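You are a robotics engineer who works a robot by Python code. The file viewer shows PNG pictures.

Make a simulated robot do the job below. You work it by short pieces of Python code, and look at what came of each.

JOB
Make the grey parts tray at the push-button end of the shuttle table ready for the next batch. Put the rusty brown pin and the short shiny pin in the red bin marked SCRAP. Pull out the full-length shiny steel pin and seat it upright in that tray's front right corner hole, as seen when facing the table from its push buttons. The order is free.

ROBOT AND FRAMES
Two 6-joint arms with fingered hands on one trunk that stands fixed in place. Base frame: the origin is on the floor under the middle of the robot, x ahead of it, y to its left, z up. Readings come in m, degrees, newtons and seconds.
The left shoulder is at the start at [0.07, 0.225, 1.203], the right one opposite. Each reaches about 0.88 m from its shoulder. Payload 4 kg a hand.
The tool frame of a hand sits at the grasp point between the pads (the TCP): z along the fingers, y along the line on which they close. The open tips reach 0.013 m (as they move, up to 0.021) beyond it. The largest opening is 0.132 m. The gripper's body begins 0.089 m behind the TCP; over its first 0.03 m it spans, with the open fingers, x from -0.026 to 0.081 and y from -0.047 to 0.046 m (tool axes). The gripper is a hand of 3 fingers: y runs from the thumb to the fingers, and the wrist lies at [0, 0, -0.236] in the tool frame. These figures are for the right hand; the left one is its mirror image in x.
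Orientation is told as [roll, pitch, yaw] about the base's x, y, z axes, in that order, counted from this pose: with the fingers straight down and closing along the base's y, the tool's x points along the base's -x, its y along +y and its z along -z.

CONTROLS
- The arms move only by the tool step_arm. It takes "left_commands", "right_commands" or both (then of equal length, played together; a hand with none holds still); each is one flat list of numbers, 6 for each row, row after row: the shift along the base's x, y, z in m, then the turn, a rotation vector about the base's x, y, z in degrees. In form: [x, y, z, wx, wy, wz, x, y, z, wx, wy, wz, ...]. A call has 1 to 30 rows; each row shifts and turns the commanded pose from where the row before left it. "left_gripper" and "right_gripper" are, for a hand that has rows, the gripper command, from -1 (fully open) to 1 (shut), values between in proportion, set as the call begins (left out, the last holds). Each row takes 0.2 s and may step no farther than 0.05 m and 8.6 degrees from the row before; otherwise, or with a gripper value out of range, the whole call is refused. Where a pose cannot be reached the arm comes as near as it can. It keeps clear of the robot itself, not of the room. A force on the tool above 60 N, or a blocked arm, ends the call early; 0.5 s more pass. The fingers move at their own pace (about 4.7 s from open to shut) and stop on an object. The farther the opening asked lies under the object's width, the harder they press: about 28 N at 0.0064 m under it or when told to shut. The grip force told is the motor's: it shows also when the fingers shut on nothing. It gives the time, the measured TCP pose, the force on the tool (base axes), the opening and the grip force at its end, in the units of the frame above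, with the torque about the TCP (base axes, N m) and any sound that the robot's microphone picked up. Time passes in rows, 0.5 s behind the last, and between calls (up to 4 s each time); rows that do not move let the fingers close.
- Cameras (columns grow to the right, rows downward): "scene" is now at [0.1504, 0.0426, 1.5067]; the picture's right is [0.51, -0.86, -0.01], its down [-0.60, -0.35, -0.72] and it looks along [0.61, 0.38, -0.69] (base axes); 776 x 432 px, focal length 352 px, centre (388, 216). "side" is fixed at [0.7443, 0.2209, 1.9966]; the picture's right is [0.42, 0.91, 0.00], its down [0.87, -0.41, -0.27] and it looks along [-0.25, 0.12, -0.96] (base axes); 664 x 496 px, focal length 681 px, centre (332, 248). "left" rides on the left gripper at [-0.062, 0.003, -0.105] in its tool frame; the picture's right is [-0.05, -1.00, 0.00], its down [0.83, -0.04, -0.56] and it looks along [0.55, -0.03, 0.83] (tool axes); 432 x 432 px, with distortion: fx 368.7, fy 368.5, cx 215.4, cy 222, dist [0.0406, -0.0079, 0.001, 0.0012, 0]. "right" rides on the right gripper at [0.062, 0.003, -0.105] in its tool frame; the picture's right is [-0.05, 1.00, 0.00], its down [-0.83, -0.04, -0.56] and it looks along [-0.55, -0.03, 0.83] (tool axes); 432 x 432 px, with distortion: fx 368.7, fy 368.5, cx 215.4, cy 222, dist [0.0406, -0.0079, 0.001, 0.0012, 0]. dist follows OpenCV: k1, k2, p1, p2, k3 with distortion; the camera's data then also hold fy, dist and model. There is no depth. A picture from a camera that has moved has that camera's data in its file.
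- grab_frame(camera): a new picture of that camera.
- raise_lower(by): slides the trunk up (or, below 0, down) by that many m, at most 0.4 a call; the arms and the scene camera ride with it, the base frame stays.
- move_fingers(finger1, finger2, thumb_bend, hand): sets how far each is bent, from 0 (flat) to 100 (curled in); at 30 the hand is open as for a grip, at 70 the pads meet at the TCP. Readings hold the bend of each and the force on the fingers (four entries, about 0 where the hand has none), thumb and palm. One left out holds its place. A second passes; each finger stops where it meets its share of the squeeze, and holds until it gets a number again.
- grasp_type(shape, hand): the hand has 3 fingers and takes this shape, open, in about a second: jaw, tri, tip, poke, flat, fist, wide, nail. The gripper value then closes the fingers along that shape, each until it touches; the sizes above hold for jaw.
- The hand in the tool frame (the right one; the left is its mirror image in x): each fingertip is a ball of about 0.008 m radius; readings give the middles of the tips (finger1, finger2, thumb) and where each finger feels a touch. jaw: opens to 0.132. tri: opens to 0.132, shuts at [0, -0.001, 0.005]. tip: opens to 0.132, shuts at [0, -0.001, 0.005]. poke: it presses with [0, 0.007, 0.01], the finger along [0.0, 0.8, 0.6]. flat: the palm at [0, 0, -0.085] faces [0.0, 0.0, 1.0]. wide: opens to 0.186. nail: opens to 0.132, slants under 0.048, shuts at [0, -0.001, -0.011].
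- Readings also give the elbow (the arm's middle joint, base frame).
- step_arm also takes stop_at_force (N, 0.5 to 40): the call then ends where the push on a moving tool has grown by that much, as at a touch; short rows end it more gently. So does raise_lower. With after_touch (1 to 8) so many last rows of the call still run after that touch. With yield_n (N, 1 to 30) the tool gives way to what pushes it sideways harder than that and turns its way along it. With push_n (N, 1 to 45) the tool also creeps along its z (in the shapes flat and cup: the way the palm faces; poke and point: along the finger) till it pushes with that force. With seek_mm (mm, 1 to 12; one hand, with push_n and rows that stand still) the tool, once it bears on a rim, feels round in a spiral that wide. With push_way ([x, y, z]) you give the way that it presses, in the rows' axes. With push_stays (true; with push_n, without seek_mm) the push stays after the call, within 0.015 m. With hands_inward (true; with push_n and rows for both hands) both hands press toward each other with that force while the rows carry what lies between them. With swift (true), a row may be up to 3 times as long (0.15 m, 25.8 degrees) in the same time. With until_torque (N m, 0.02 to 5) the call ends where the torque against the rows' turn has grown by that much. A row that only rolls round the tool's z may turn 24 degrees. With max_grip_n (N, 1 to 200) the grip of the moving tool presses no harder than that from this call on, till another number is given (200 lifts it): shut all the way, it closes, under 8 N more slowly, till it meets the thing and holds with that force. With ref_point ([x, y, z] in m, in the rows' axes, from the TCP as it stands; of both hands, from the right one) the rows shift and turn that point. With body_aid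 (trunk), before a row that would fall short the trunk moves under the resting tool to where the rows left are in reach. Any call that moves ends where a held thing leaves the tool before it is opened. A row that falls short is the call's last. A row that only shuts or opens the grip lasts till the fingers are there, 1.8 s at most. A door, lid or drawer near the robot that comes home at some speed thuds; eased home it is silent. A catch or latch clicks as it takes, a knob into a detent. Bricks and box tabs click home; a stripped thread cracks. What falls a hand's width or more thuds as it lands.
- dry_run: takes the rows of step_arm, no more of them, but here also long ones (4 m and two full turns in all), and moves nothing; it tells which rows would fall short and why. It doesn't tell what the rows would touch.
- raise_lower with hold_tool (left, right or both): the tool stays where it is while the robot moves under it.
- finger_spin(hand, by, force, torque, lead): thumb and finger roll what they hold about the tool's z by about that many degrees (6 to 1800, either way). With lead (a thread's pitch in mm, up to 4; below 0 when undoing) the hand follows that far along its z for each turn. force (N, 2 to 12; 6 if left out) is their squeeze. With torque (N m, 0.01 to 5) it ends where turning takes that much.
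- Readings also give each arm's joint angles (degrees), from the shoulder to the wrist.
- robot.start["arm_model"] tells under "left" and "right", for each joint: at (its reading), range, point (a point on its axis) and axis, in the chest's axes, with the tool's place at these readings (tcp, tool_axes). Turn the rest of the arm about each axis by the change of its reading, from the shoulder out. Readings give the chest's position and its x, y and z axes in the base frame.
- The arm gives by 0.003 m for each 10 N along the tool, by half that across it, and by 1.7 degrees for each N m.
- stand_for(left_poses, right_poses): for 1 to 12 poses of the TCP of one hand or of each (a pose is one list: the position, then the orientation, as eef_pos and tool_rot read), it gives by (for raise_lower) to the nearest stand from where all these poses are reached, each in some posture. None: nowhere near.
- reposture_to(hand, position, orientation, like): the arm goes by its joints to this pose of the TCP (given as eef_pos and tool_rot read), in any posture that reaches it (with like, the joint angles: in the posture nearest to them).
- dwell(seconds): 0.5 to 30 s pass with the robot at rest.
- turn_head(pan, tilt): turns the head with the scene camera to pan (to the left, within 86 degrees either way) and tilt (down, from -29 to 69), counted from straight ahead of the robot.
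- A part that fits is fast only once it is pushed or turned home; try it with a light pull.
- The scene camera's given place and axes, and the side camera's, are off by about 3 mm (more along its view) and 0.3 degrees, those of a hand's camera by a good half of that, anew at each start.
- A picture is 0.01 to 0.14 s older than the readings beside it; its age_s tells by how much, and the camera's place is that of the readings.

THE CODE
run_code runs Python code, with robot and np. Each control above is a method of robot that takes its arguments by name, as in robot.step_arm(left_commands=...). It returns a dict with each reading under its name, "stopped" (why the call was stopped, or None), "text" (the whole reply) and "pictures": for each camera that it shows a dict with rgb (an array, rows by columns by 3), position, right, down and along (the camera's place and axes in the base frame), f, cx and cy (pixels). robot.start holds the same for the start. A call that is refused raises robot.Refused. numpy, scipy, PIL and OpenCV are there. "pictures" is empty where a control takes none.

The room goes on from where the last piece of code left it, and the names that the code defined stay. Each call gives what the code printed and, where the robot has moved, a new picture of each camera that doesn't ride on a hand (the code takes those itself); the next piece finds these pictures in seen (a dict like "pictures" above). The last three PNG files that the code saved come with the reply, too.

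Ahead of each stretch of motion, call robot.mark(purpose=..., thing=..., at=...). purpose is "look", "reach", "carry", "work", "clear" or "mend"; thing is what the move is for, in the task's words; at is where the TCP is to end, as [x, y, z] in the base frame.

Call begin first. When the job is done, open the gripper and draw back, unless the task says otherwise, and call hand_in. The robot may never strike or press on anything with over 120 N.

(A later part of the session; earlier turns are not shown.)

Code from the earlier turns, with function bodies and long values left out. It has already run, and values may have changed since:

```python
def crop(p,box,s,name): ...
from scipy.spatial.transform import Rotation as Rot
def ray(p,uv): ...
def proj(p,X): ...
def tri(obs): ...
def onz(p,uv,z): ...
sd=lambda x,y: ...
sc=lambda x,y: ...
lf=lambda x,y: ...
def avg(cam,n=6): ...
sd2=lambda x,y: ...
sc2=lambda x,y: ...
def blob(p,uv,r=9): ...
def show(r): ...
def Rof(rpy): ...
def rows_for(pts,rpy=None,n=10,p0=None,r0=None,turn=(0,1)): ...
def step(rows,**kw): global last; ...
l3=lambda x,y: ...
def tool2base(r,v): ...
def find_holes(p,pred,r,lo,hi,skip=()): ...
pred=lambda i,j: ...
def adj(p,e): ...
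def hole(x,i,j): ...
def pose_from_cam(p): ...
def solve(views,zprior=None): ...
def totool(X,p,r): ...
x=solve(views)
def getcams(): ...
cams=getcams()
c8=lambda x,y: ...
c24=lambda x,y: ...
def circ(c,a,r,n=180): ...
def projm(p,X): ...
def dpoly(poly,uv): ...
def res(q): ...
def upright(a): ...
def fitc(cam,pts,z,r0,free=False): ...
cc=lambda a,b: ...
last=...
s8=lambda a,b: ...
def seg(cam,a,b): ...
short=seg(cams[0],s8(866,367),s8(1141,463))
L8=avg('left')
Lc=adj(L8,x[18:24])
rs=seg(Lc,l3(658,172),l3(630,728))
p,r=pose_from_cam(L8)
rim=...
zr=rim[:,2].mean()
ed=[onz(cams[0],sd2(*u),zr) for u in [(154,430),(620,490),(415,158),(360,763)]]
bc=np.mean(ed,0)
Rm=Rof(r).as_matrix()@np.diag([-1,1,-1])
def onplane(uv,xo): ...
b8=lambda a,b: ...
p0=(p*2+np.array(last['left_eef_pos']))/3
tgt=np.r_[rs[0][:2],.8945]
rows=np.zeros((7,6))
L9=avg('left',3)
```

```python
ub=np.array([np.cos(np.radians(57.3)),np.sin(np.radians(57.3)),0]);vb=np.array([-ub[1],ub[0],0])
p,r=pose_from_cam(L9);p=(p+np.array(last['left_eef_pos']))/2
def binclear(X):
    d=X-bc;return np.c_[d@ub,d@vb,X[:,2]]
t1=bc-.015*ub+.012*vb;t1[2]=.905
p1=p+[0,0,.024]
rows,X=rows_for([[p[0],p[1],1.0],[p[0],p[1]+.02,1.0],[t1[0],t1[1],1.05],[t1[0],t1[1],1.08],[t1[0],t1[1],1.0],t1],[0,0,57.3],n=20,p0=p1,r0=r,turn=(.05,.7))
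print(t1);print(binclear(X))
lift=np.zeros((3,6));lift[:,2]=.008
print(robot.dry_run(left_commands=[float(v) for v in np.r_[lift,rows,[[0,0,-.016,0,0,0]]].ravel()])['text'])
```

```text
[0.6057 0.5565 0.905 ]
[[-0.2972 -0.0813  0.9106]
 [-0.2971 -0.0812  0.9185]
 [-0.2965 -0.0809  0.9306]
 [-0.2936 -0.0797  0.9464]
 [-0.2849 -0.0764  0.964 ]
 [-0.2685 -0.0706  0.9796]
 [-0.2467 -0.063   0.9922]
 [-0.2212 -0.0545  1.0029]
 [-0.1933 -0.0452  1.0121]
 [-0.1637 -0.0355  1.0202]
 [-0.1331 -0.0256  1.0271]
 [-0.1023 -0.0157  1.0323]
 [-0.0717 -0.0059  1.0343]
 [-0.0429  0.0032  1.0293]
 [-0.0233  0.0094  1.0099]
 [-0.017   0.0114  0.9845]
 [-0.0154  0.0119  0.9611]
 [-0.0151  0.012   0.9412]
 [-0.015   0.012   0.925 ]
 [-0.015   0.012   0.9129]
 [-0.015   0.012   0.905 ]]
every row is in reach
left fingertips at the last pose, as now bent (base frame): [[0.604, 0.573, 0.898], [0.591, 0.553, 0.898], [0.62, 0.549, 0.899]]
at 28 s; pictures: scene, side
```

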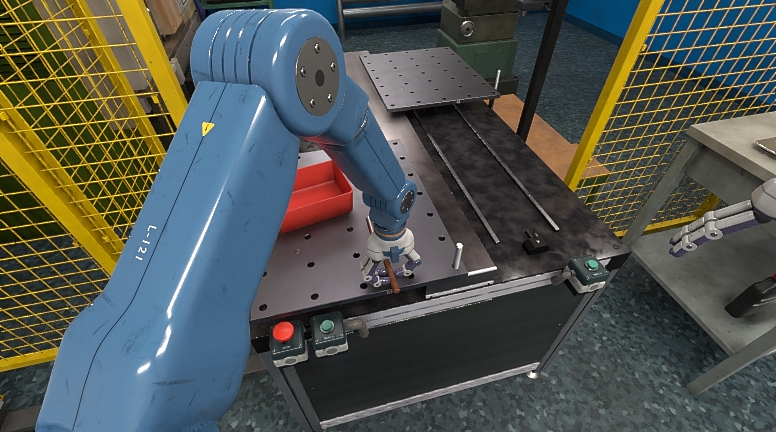

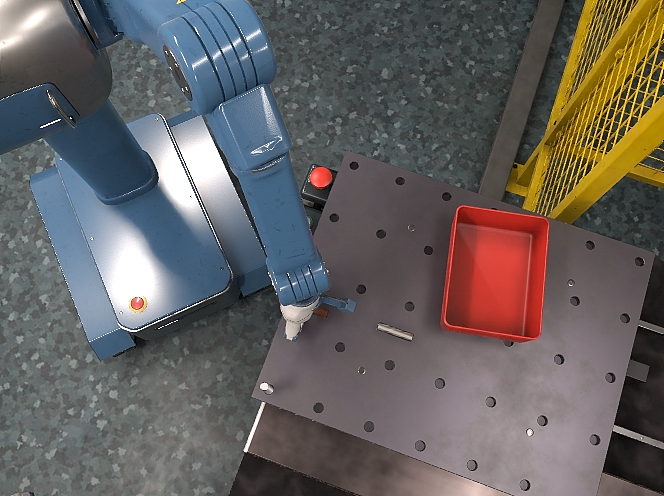

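```python
rows,X=rows_for([[p[0],p[1],.99],[p[0],p[1]+.02,.99],[t1[0],t1[1],1.03],[t1[0],t1[1],1.05],[t1[0],t1[1],.99],t1],[0,0,57.3],n=19,p0=p1,r0=r,turn=(.05,.7))
print(binclear(X)[9:])
robot.mark(purpose='carry',thing='rusty brown pin',at=[float(t1[0]),float(t1[1]),.891])
r_=step(lift);print(r_['left_finger_gap'],r_['left_finger forces'],r_['left_eef_pos'],r_['left_touch'],r_['stopped'])
ff=r_['left_finger forces']
if not r_['stopped'] and r_['left_finger_gap']>.008 and min(ff[0],ff[1],ff[4])>1:
    show(step(rows))
L10=avg('left',3);print(pose_from_cam(L10))
crop(avg('side',3),(400,180,580,360),5,'b.png')
crop(L10,(0,0,432,432),2,'c.png')
```

```text
[[-0.152  -0.0317  1.0075]
 [-0.1213 -0.0218  1.0124]
 [-0.0907 -0.012   1.0155]
 [-0.061  -0.0025  1.0152]
 [-0.0344  0.0059  1.0071]
 [-0.0195  0.0106  0.9858]
 [-0.0159  0.0117  0.9622]
 [-0.0151  0.012   0.9418]
 [-0.015   0.012   0.9253]
 [-0.015   0.012   0.9129]
 [-0.015   0.012   0.905 ]]
0.0094 [2.3, 2.5, 0.1, 0.1, 4.6, 0.1] [0.5331, 0.2693, 0.9092] [[-0.0125, 0.0049, -0.0111], [0.0112, 0.005, -0.0107], [0.0005, -0.009, -0.0113]] None
stopped: None
time: 34.2
left_eef_pos: [0.6058, 0.5556, 0.9043]
left_tool_rot: [0.3, 0.6, 57.4]
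left_wrist_force: [-0.5, 0.5, -0.5]
left_torque: [-0.01, -0.03, 0.0]
left_finger_gap: 0.0094
left_grip_force: 6.3
left_shape: nail
left_bend: [73.0, 73.0, 56.0]
left_finger forces: [2.3, 2.6, 0.1, 0.0, 4.9, 0.1]
left_fingertips: [[-0.0122, 0.0111, -0.0111], [0.012, 0.01, -0.0114], [0.0004, -0.0154, -0.012]]
left_touch: [[-0.0118, 0.004, -0.0111], [0.0113, 0.004, -0.0105], [-0.0007, -0.0088, -0.0111]]
left_joint angles: [110.4, 35.5, 0.0, 43.6, -12.4, -63.6, 119.2]
left_elbow: [0.3258, 0.4129, 1.2668]
left joints allow a turn about the tool's z of: [290.0, -50.0]
chest position: [0.0241, 0.001, 1.2015]
(array([0.6052, 0.5552, 0.9029]), array([ 0.3711,  0.551 , 57.3259]))
at 34 s; pictures: scene, side, b.png, c.png
```

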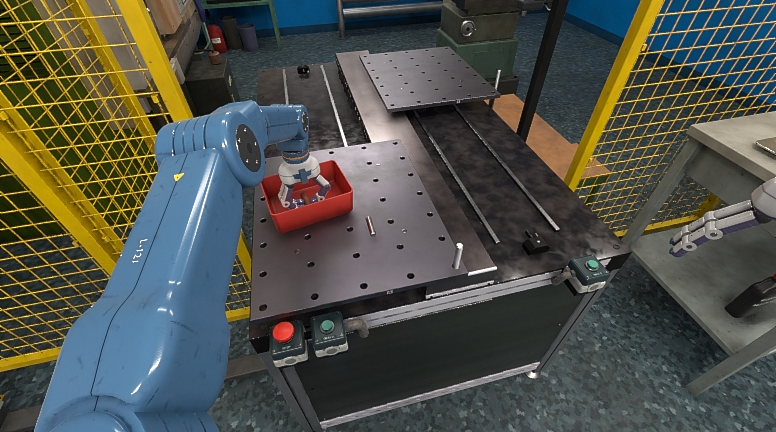

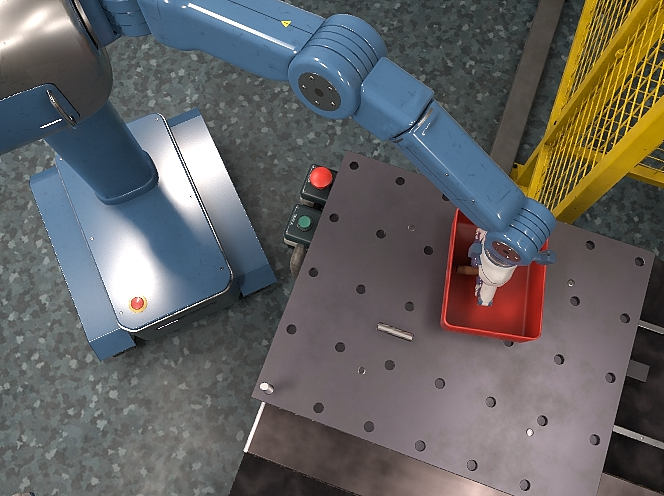

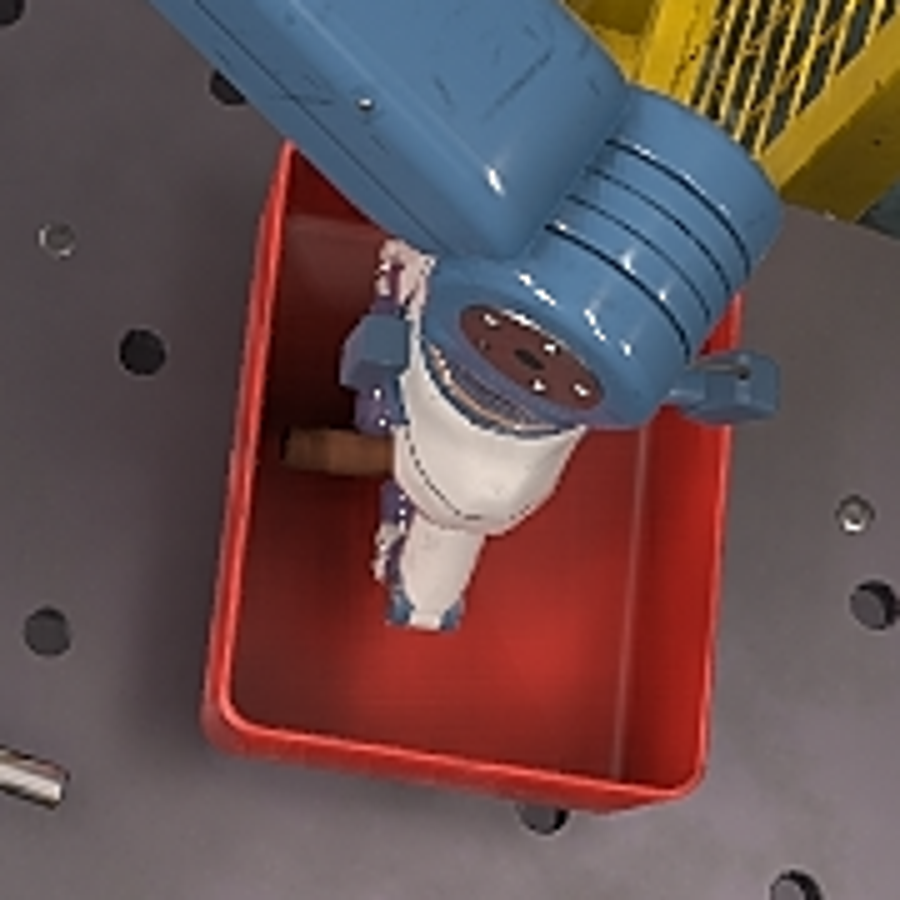

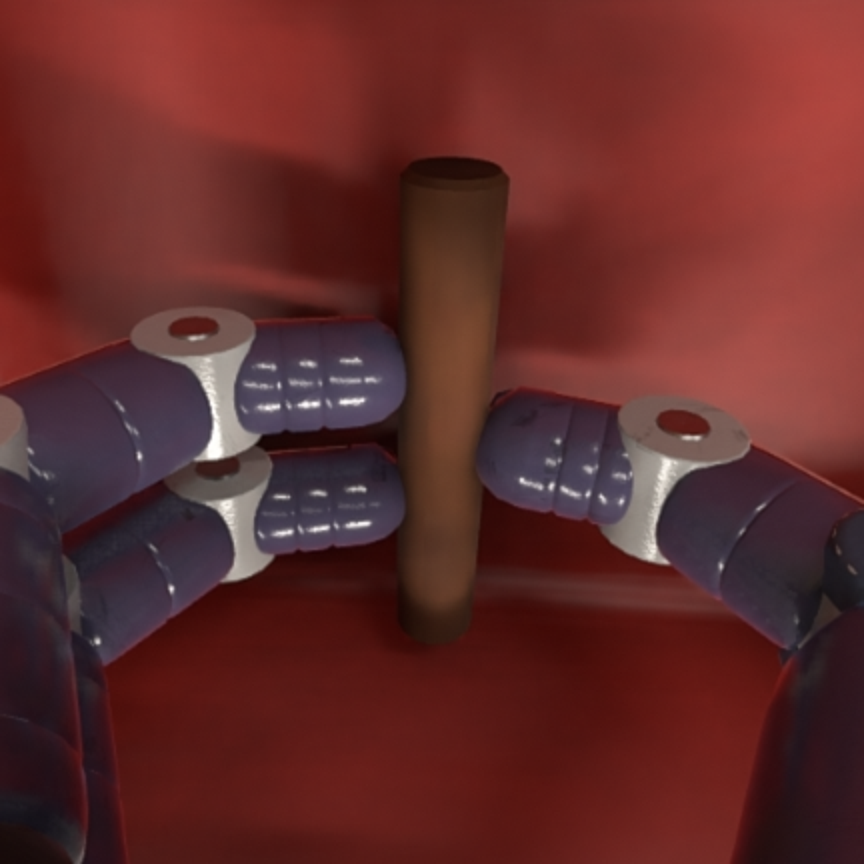

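```python
rows=np.zeros((4,6));rows[:,2]=[-.004,-.004,-.003,-.002]
r_=step(rows,stop_at_force=2.5);print(r_['stopped'],r_['left_eef_pos'],r_['left_wrist_force'])
robot.mark(purpose='clear',thing='rusty brown pin',at=[float(t1[0]),float(t1[1]),.891])
show(step(np.zeros((1,6)),left_gripper=0.58))
L11=avg('left',3);print(pose_from_cam(L11))
S11=avg('side')
crop(S11,(270,280,430,360),8,'a.png')
crop(L11,(0,0,432,432),2,'c.png')
```

```text
None [0.6059, 0.5564, 0.8923] [0.0, 0.0, 0.1]
stopped: None
time: 36.6
left_eef_pos: [0.6056, 0.5562, 0.8927]
left_tool_rot: [0.3, 0.6, 57.4]
left_wrist_force: [-0.3, -0.8, 0.7]
left_mean force: [0.03, -0.06, 0.08]
left_torque: [0.02, 0.02, -0.03]
left_finger_gap: 0.0277
left_grip_force: 0.0
left_shape: nail
left_bend: [67.0, 66.0, 50.0]
left_finger forces: [0.0, 0.2, 0.0, 0.0, 0.0, 0.0]
left_fingertips: [[-0.0121, 0.022, -0.0112], [0.0119, 0.0216, -0.0111], [0.0004, -0.0226, -0.0129]]
left_joint angles: [108.3, 35.3, 0.0, 42.4, -11.1, -63.0, 118.6]
left_elbow: [0.3294, 0.4107, 1.2571]
left joints allow a turn about the tool's z of: [290.0, -50.0]
chest position: [0.0239, 0.0008, 1.2015]
(array([0.6055, 0.5547, 0.8915]), array([ 0.2867,  0.58  , 57.4589]))
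at 37 s; pictures: scene, side, a.png, c.png
```

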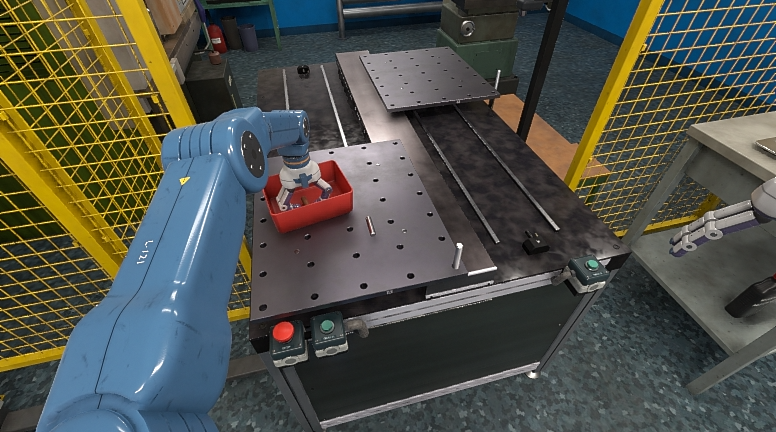

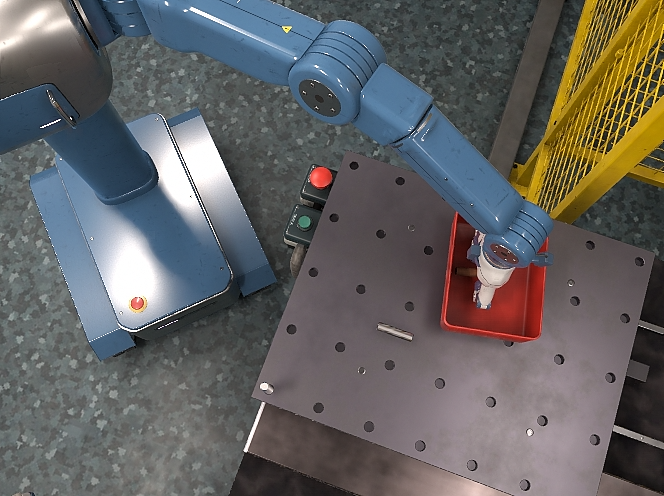

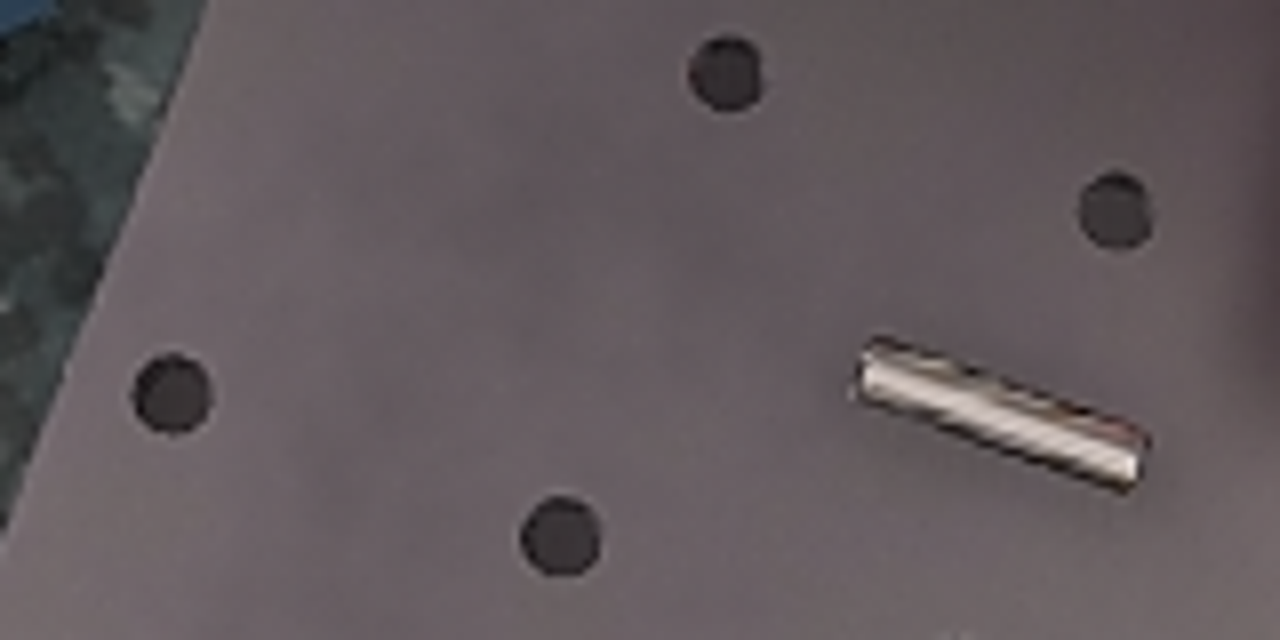

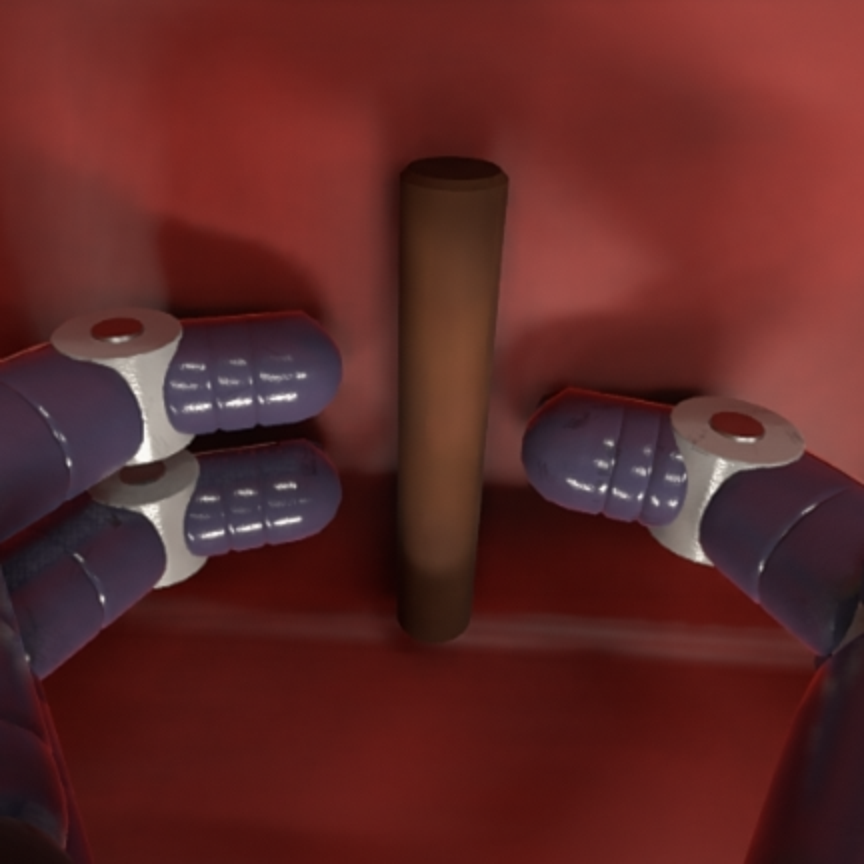

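```python
hand=[]
for xx in np.linspace(-.025,.025,5):
    for (y0,z0),(y1,z1) in [((0,-.002),(.05,-.012)),((.05,-.012),(.072,-.05)),((.072,-.05),(.05,-.1))]:
        for t in np.linspace(0,1,6):
            for sg in(1,-1): hand.append([xx,sg*(y0+t*(y1-y0)),z0+t*(z1-z0)])
for xx in np.linspace(-.081,.055,14):
    for yy in(-.02,0,.02): hand.append([xx,yy,-.089])
hand=np.array(hand)
def clearance(rows,p0,r0,extra=None):
    pts=hand if extra is None else np.r_[hand,extra]
    P_=np.array(p0,float);R=Rof(r0);out=[]
    for row in rows:
        m=1
        for _ in range(4):
            P_=P_+row[:3]/4;R=Rot.from_rotvec(row[3:]/4,degrees=True)*R
            q=binclear(P_+R.apply(pts*[-1,1,-1]))
            du,dv=np.abs(q[:,0])-.073,np.abs(q[:,1])-.0985
            dh=np.where((du<0)&(dv<0),np.minimum(-du,-dv),np.hypot(np.maximum(du,0),np.maximum(dv,0)))
            m=min(m,np.hypot(dh,np.maximum(q[:,2]-.962,0)).min())
        out.append(m)
    return np.array(out)
p,r=pose_from_cam(L11);p=(p+np.array(last['left_eef_pos']))/2
tgt=np.r_[short[0][:2]+[.0005,.0003],.915]
rows,X=rows_for([[p[0],p[1],.98],[p[0],p[1],1.03],[tgt[0],tgt[1],1.03],[tgt[0],tgt[1],.98],tgt],[0,0,45.4],n=15,p0=p,r0=r,turn=(.25,.75))
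cl=clearance(rows,p,r);print(cl)
dr=robot.dry_run(left_commands=[float(v) for v in rows.ravel()])['text'];print(dr)
if cl.min()>.012 and dr.startswith('every row'):
    robot.mark(purpose='reach',thing='short shiny pin',at=[float(tgt[0]),float(tgt[1]),.887])
    show(step(rows))
    L12=avg('left',3);print(pose_from_cam(L12))
    crop(L12,(0,0,432,432),3,'c.png')
```

```text
[0.0151 0.0151 0.0162 0.0262 0.024  0.0251 0.0353 0.0445 0.0427 0.0393
 0.0356 0.0327 0.0331 0.0318 0.0309]
every row is in reach
left fingertips at the last pose, as now bent (base frame): [[0.629, 0.411, 0.925], [0.612, 0.394, 0.924], [0.653, 0.371, 0.926]]
stopped: None
time: 40.0
left_eef_pos: [0.6353, 0.3865, 0.913]
left_tool_rot: [0.0, -0.2, 45.4]
left_wrist_force: [0.5, 0.1, 0.3]
left_torque: [0.01, 0.0, -0.01]
left_finger_gap: 0.0275
left_grip_force: 0.1
left_shape: nail
left_bend: [67.0, 66.0, 50.0]
left_finger forces: [0.0, 0.0, 0.1, 0.0, 0.1, 0.1]
left_fingertips: [[-0.0121, 0.022, -0.0112], [0.0119, 0.0216, -0.0111], [0.0004, -0.0226, -0.0129]]
left_joint angles: [120.3, 19.7, 0.0, 66.5, -12.2, -51.7, 125.7]
left_elbow: [0.3441, 0.3321, 1.3301]
left joints allow a turn about the tool's z of: [290.0, -40.0]
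chest position: [0.0241, 0.001, 1.2015]
(array([0.6353, 0.3846, 0.9131]), array([ 0.0597, -0.3217, 45.4122]))
at 40 s; pictures: scene, side, c.png
```

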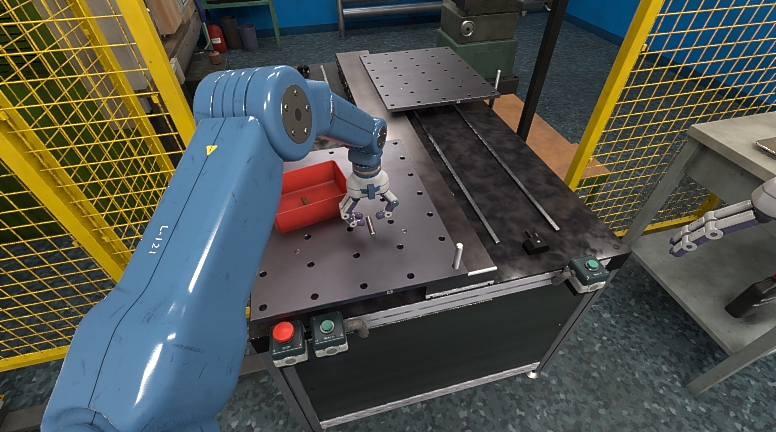

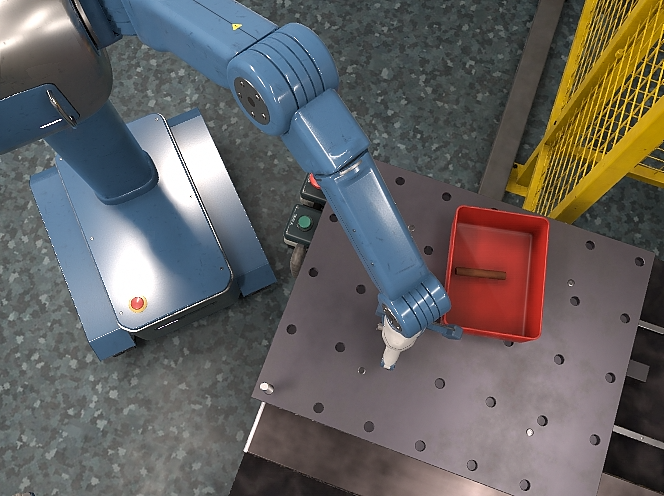

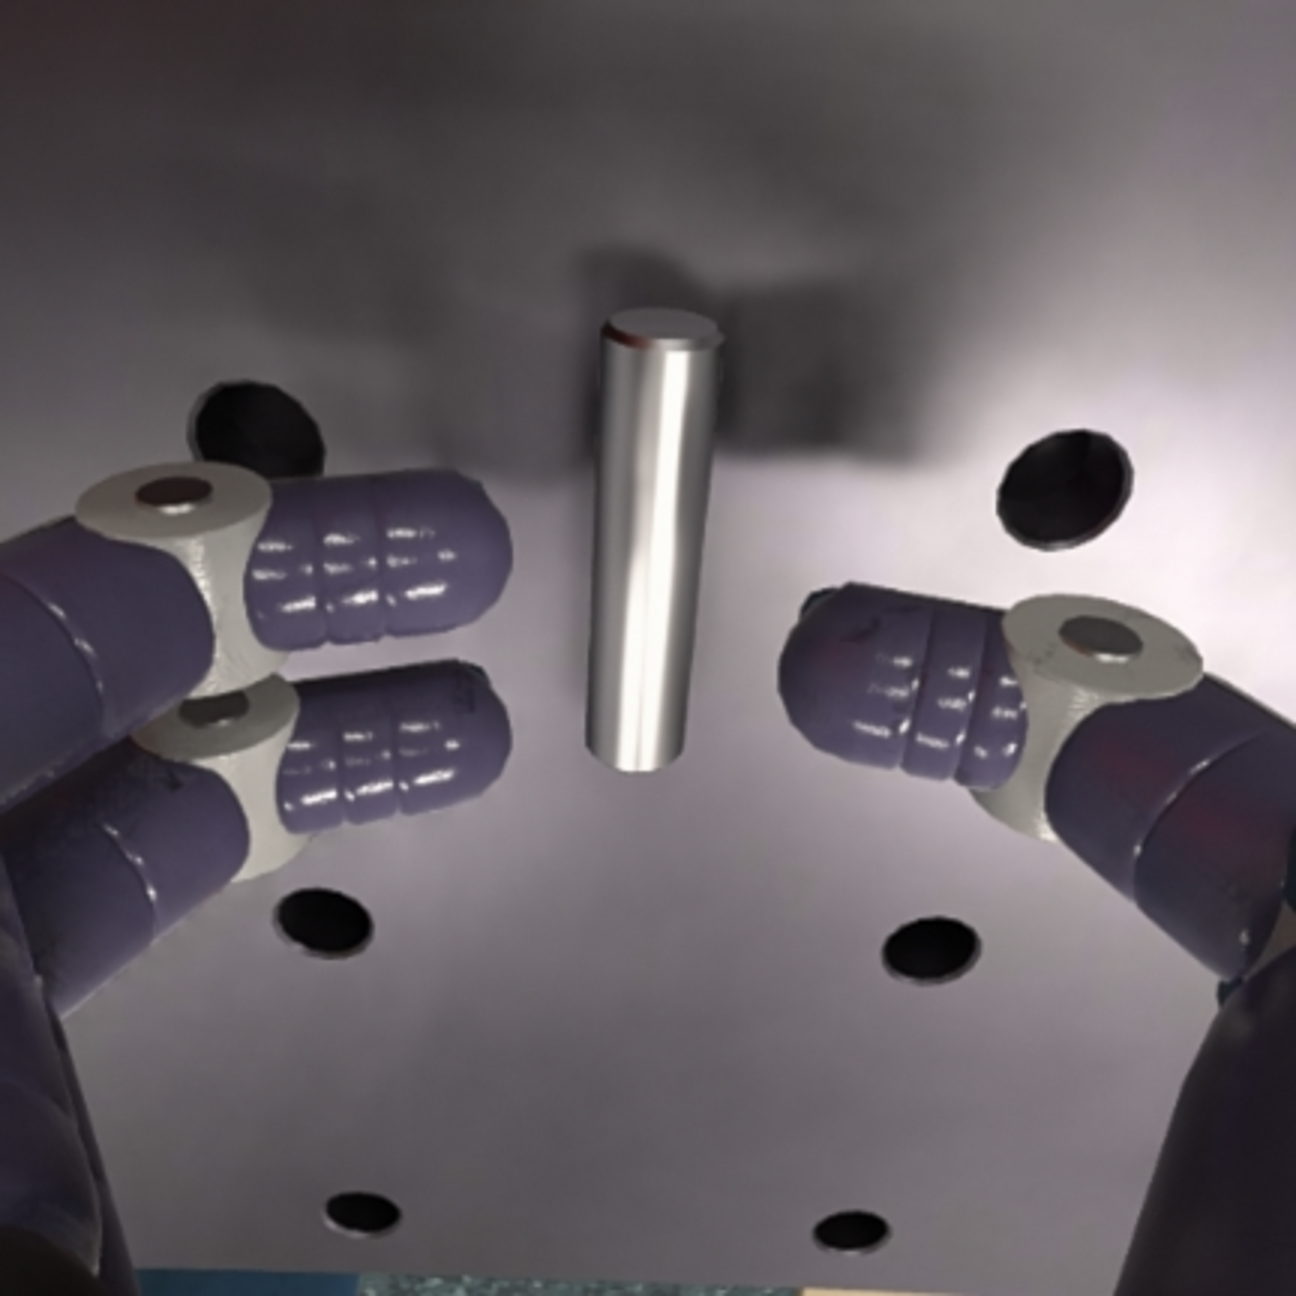

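```python
Lc=adj(L12,x[18:24]);p,r=pose_from_cam(L12)
ss=seg(Lc,l3(662,324),l3(636,744));print(ss,totool(ss[0],p,r))
dxy=ss[0][:2]-p[:2]+.001*np.array([-.707,.707]);print(dxy)
assert np.linalg.norm(dxy)<.005
dz=[.005,.005,.005,.004,.003,.002,.0015,.0015,.0015,.0015,.0015]
rows=np.zeros((len(dz),6));rows[:,2]=-np.array(dz);rows[:2,:2]=dxy/2
r_=step(rows,stop_at_force=2.5);print(r_['stopped'],r_['left_eef_pos'],r_['left_finger forces'])
if last['stopped'] and last['left_eef_pos'][2]<.891:
    show(step(np.zeros((6,6)),push_n=3,left_gripper=1,max_grip_n=6))
L13=avg('left',3);print(pose_from_cam(L13))
crop(L13,(0,0,432,432),2,'c.png')
S13=avg('side',3);crop(S13,(420,180,580,360),5,'b.png')
```

```text
(array([0.6348, 0.384 , 0.8977]), np.float64(0.058589426905854766), np.float64(-134.7299688307412)) [ 0.0009 -0.0001  0.0155]
[-0.0012  0.0001]
stopped in row 11 (left hand): the force on the tool changed by as much as was asked; the commanded pose now lies on the row's line, as far along as the tool got [0.6349, 0.3862, 0.8876] [0.0, 0.1, 0.0, 0.0, 0.0, 0.0]
stopped: None
time: 45.5
left_eef_pos: [0.6354, 0.3852, 0.8872]
left_tool_rot: [-0.1, -0.4, 45.5]
left_wrist_force: [-0.4, -0.8, 3.6]
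left_mean force: [-0.63, -0.14, 3.04]
left_torque: [0.0, 0.01, 0.02]
left_finger_gap: 0.0102
left_grip_force: 6.4
left_shape: nail
left_bend: [73.0, 73.0, 55.0]
left_finger forces: [2.9, 3.6, 0.0, 0.0, 4.9, 0.0]
left_fingertips: [[-0.0125, 0.0111, -0.0117], [0.0125, 0.0114, -0.0108], [0.0001, -0.0159, -0.013]]
left_touch: [[-0.0117, 0.0063, -0.0099], [0.0116, 0.0071, -0.0096], [0.0, -0.0087, -0.0117]]
left_joint angles: [117.0, 19.5, 0.0, 65.8, -11.2, -49.1, 125.2]
left_elbow: [0.3537, 0.3329, 1.312]
left joints allow a turn about the tool's z of: [290.0, -50.0]
chest position: [0.0232, -0.0001, 1.2021]
(array([0.6335, 0.3839, 0.8857]), array([-0.0433, -0.4406, 45.351 ]))
at 46 s; pictures: scene, side, c.png, b.png
```

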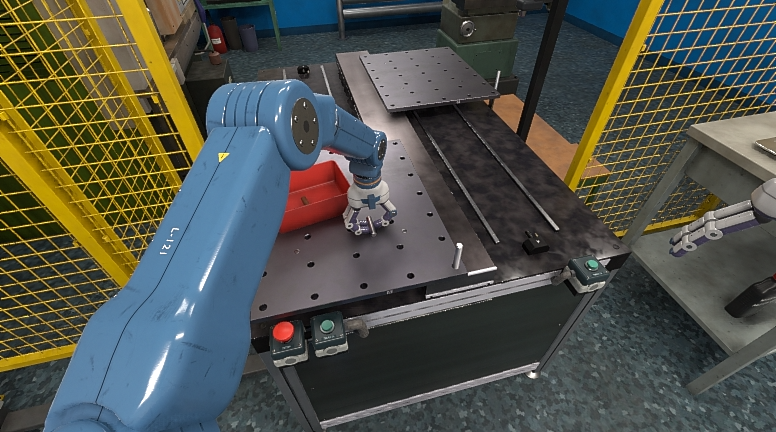

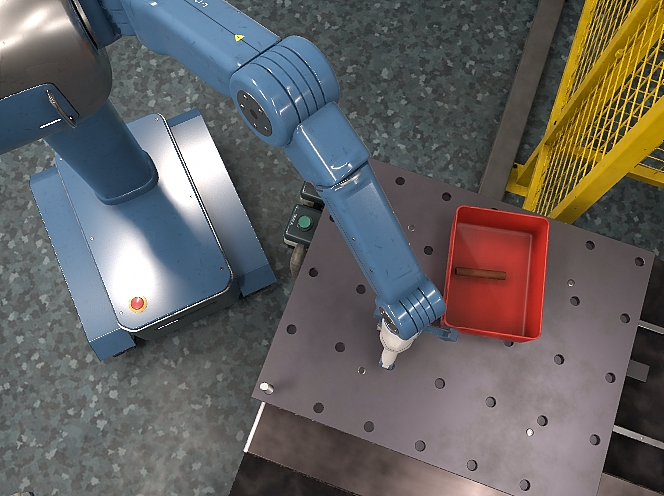

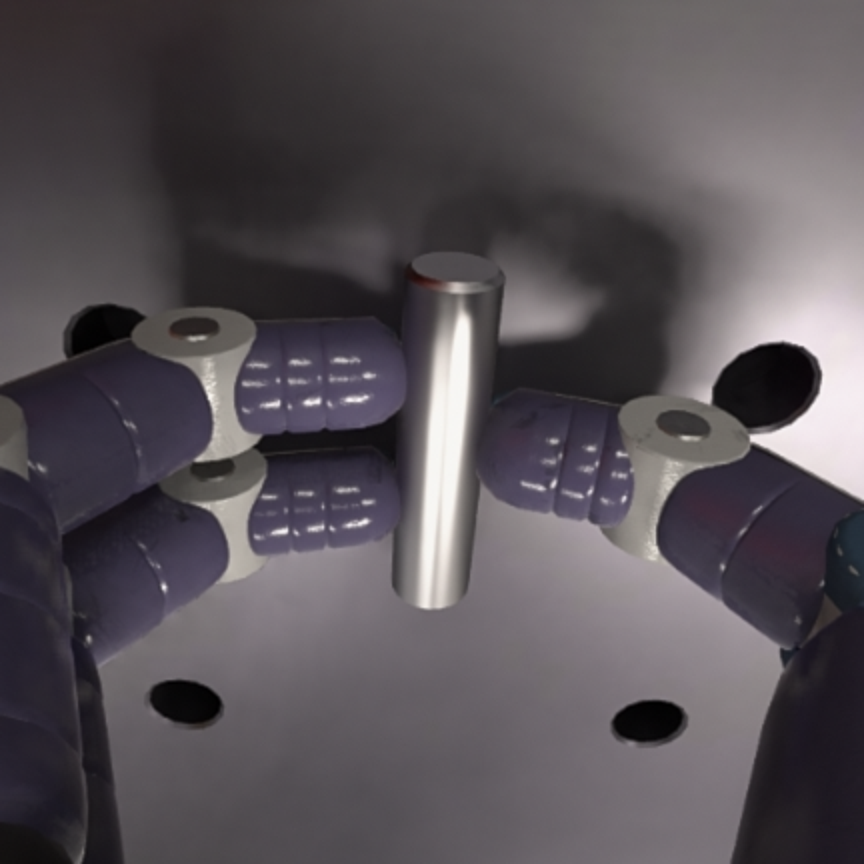

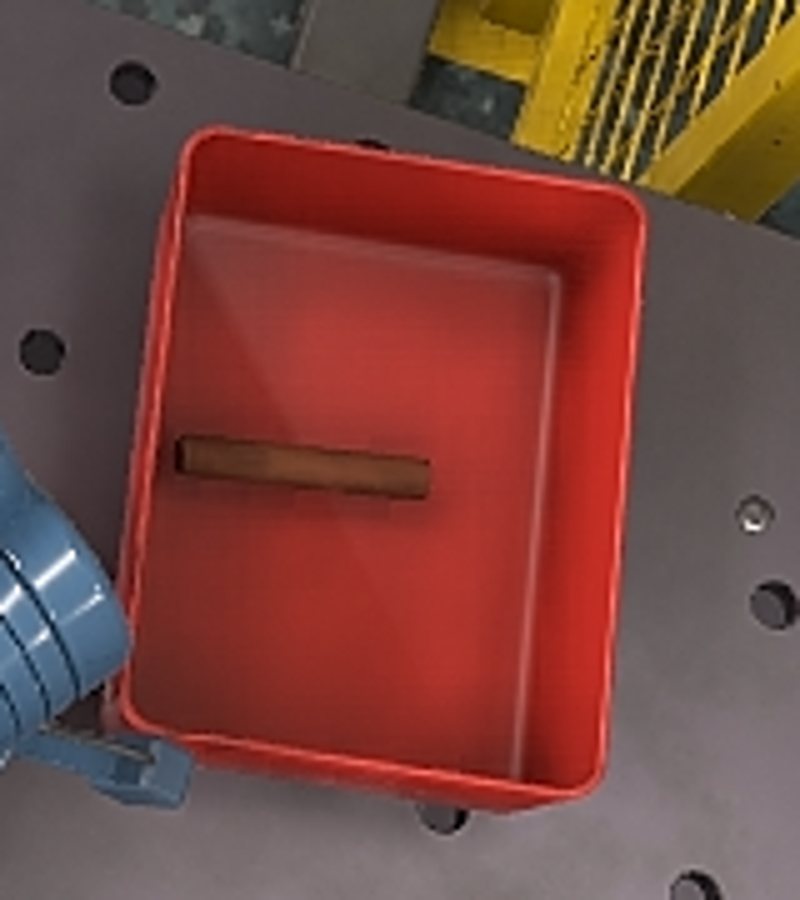

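```python
print('rusty in bin',binclear(np.array([onz(cams[0],sd2(180,455),.902),onz(cams[0],sd2(430,480),.902)])))
p,r=pose_from_cam(L13);p=(p+np.array(last['left_eef_pos']))/2
t2=bc-.016*ub-.011*vb;t2[2]=.9105
p1=p+[0,0,.023]
rows,X=rows_for([[p[0],p[1],.98],[p[0],p[1],1.035],[t2[0],t2[1],1.035],[t2[0],t2[1],.99],t2],[0,0,57.3],n=15,p0=p1,r0=r,turn=(.2,.7))
cl=clearance(rows,p1,r,np.array([[s,0,-.003] for s in np.linspace(-.031,.031,5)]));print(cl)
dr=robot.dry_run(left_commands=[float(v) for v in np.r_[lift,rows].ravel()])['text'];print(dr)
if cl.min()>.011 and dr.startswith('every row'):
    robot.mark(purpose='carry',thing='short shiny pin',at=[float(v) for v in t2])
    r_=step(lift);ff=r_['left_finger forces'];print(r_['left_finger_gap'],ff,r_['left_eef_pos'],r_['stopped'])
    if not r_['stopped'] and r_['left_finger_gap']>.008 and min(ff[0],ff[1],ff[4])>1:
        show(step(rows))
L14=avg('left',3);print(pose_from_cam(L14))
crop(L14,(0,0,432,432),2,'c.png')
```

```text
rusty in bin [[-0.0553  0.0078  0.902 ]
 [ 0.0272  0.0102  0.902 ]]
[0.0321 0.0329 0.0339 0.0335 0.035  0.0375 0.0449 0.0505 0.0434 0.031
 0.0228 0.0225 0.0224 0.0166 0.0155]
every row is in reach
left fingertips at the last pose, as now bent (base frame): [[0.623, 0.561, 0.921], [0.61, 0.54, 0.921], [0.639, 0.536, 0.923]]
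0.0099 [1.9, 2.0, 0.0, 0.1, 4.0, 0.0] [0.6348, 0.3863, 0.9103] None
stopped: None
time: 50.0
left_eef_pos: [0.6257, 0.5457, 0.9093]
left_tool_rot: [0.2, 1.0, 57.4]
left_wrist_force: [0.5, 1.4, -1.5]
left_torque: [-0.01, 0.01, -0.03]
left_finger_gap: 0.0099
left_grip_force: 6.2
left_shape: nail
left_bend: [73.0, 73.0, 55.0]
left_finger forces: [1.9, 2.0, 0.0, 0.0, 3.9, 0.1]
left_fingertips: [[-0.0125, 0.0111, -0.0117], [0.0125, 0.0114, -0.0108], [0.0001, -0.0158, -0.012]]
left_touch: [[-0.0109, 0.0052, -0.0111], [0.0124, 0.0043, -0.0106], [-0.0002, -0.0093, -0.0111]]
left_joint angles: [105.9, 32.7, 0.0, 35.6, -8.3, -68.2, 118.8]
left_elbow: [0.3361, 0.3986, 1.249]
left joints allow a turn about the tool's z of: [290.0, -50.0]
chest position: [0.0246, -0.0002, 1.2017]
(array([0.6253, 0.5438, 0.9092]), array([ 0.2298,  0.8174, 57.3612]))
at 50 s; pictures: scene, side, c.png
```

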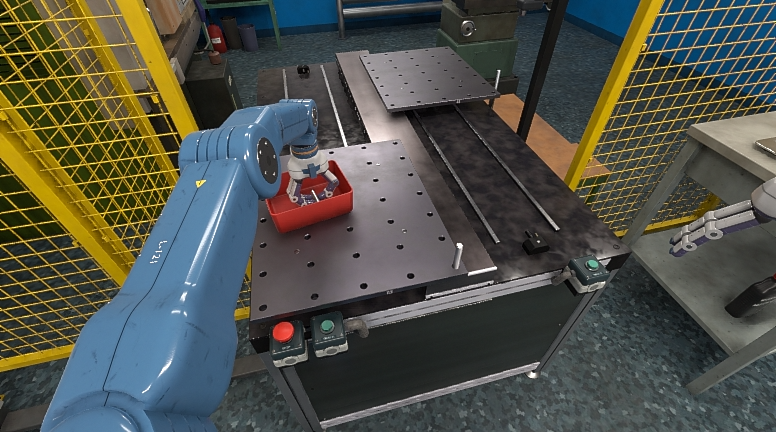

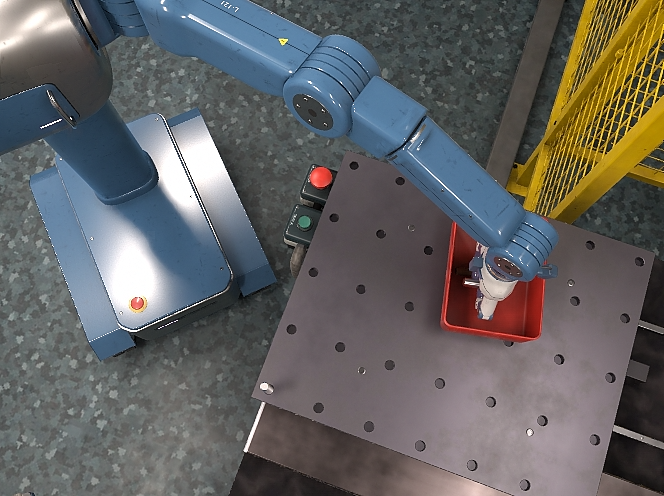

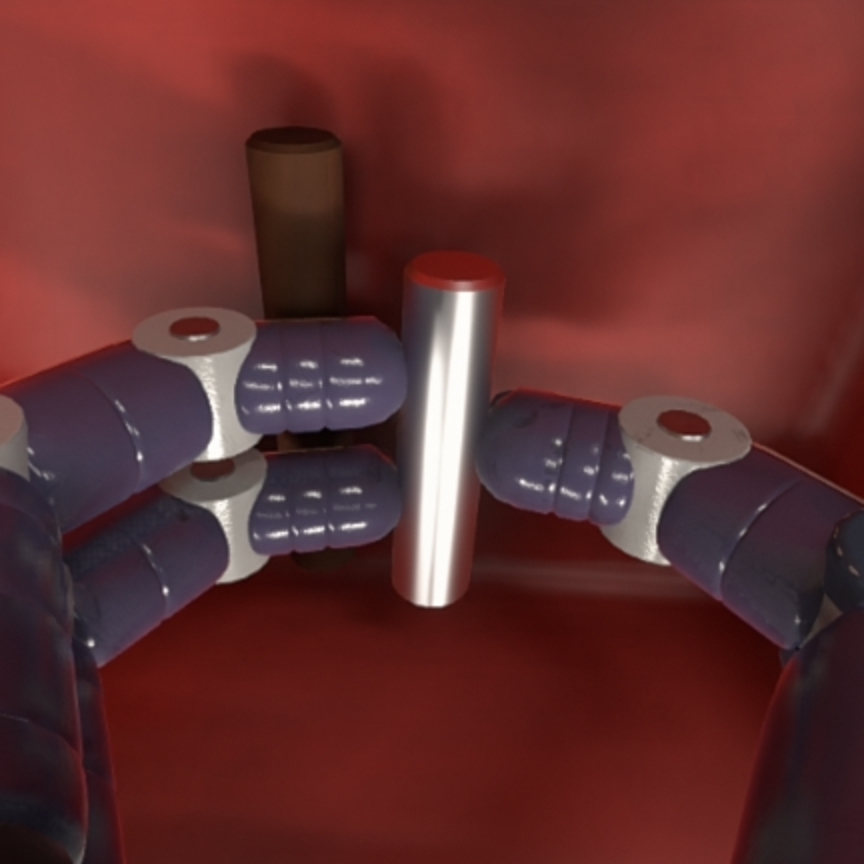

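```python
endp=[.55,.40,1.12]
robot.mark(purpose='clear',thing='short shiny pin',at=endp)
r_=step(np.zeros((1,6)),left_gripper=0.58);show(r_)
p,r=pose_from_cam(L14)
rows,X=rows_for([[p[0],p[1],1.0],[p[0],p[1],1.09],endp],None,n=18,p0=p,r0=r)
k=int(np.argmax(X[:,2]>.97));print(k,clearance(rows,p,r))
dr=robot.dry_run(left_commands=[float(v) for v in rows.ravel()])['text'];print(dr)
if max(r_['left_finger forces'])<1 and dr.startswith('every row'):
    r_=step(rows[:k]);print(r_['stopped'],r_['left_eef_pos'])
    if not r_['stopped']: show(step(rows[k:],left_gripper=-1))
SF=avg('side');CF=avg('scene')
crop(SF,(240,180,580,430),3,'a.png')
crop(CF,(440,228,475,278),24,'b.png')
crop(SF,(245,365,295,415),16,'c.png')
```

```text
stopped: None
time: 51.2
left_eef_pos: [0.6259, 0.5452, 0.9104]
left_tool_rot: [0.2, 0.9, 57.4]
left_wrist_force: [-0.5, 1.0, 0.1]
left_mean force: [0.06, 0.19, -0.27]
left_torque: [0.02, -0.01, 0.02]
left_finger_gap: 0.0271
left_grip_force: 0.1
left_shape: nail
left_bend: [67.0, 67.0, 50.0]
left_finger forces: [0.0, 0.0, 0.0, 0.0, 0.0, 0.0]
left_fingertips: [[-0.0127, 0.0209, -0.0107], [0.0123, 0.0229, -0.0107], [-0.0001, -0.0236, -0.0121]]
left_joint angles: [106.0, 32.7, 0.0, 35.6, -8.3, -68.2, 118.8]
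left_elbow: [0.3361, 0.3986, 1.249]
left joints allow a turn about the tool's z of: [290.0, -50.0]
chest position: [0.0243, -0.0003, 1.2017]
5 [0.0149 0.0157 0.0207 0.0271 0.0318 0.0343 0.0453 0.0615 0.0798 0.0985
 0.1149 0.1277 0.1378 0.1471 0.156  0.1639 0.1705 0.1754]
every row is in reach
left fingertips at the last pose, as now bent (base frame): [[0.538, 0.423, 1.132], [0.525, 0.403, 1.132], [0.57, 0.389, 1.133]]
None [0.624, 0.5415, 0.9726]
stopped: None
time: 56.4
left_eef_pos: [0.5499, 0.4009, 1.1216]
left_tool_rot: [-0.3, 0.1, 57.4]
left_wrist_force: [-1.2, 0.5, 0.6]
left_torque: [-0.02, -0.01, 0.04]
left_finger_gap: 0.1315
left_grip_force: 0.1
left_shape: nail
left_bend: [30.0, 30.0, 30.0]
left_finger forces: [0.0, 0.1, 0.0, 0.0, 0.0, 0.1]
left_fingertips: [[-0.0119, 0.0741, 0.0054], [0.0116, 0.0739, 0.0048], [-0.0002, -0.0753, 0.0045]]
left_joint angles: [155.4, 27.5, 0.0, 84.5, -26.1, -69.0, 144.6]
left_elbow: [0.2153, 0.3757, 1.4517]
left joints allow a turn about the tool's z of: [310.0, -30.0]
chest position: [0.0243, -0.0003, 1.2017]
at 56 s; pictures: scene, side, a.png, b.png, c.png
```

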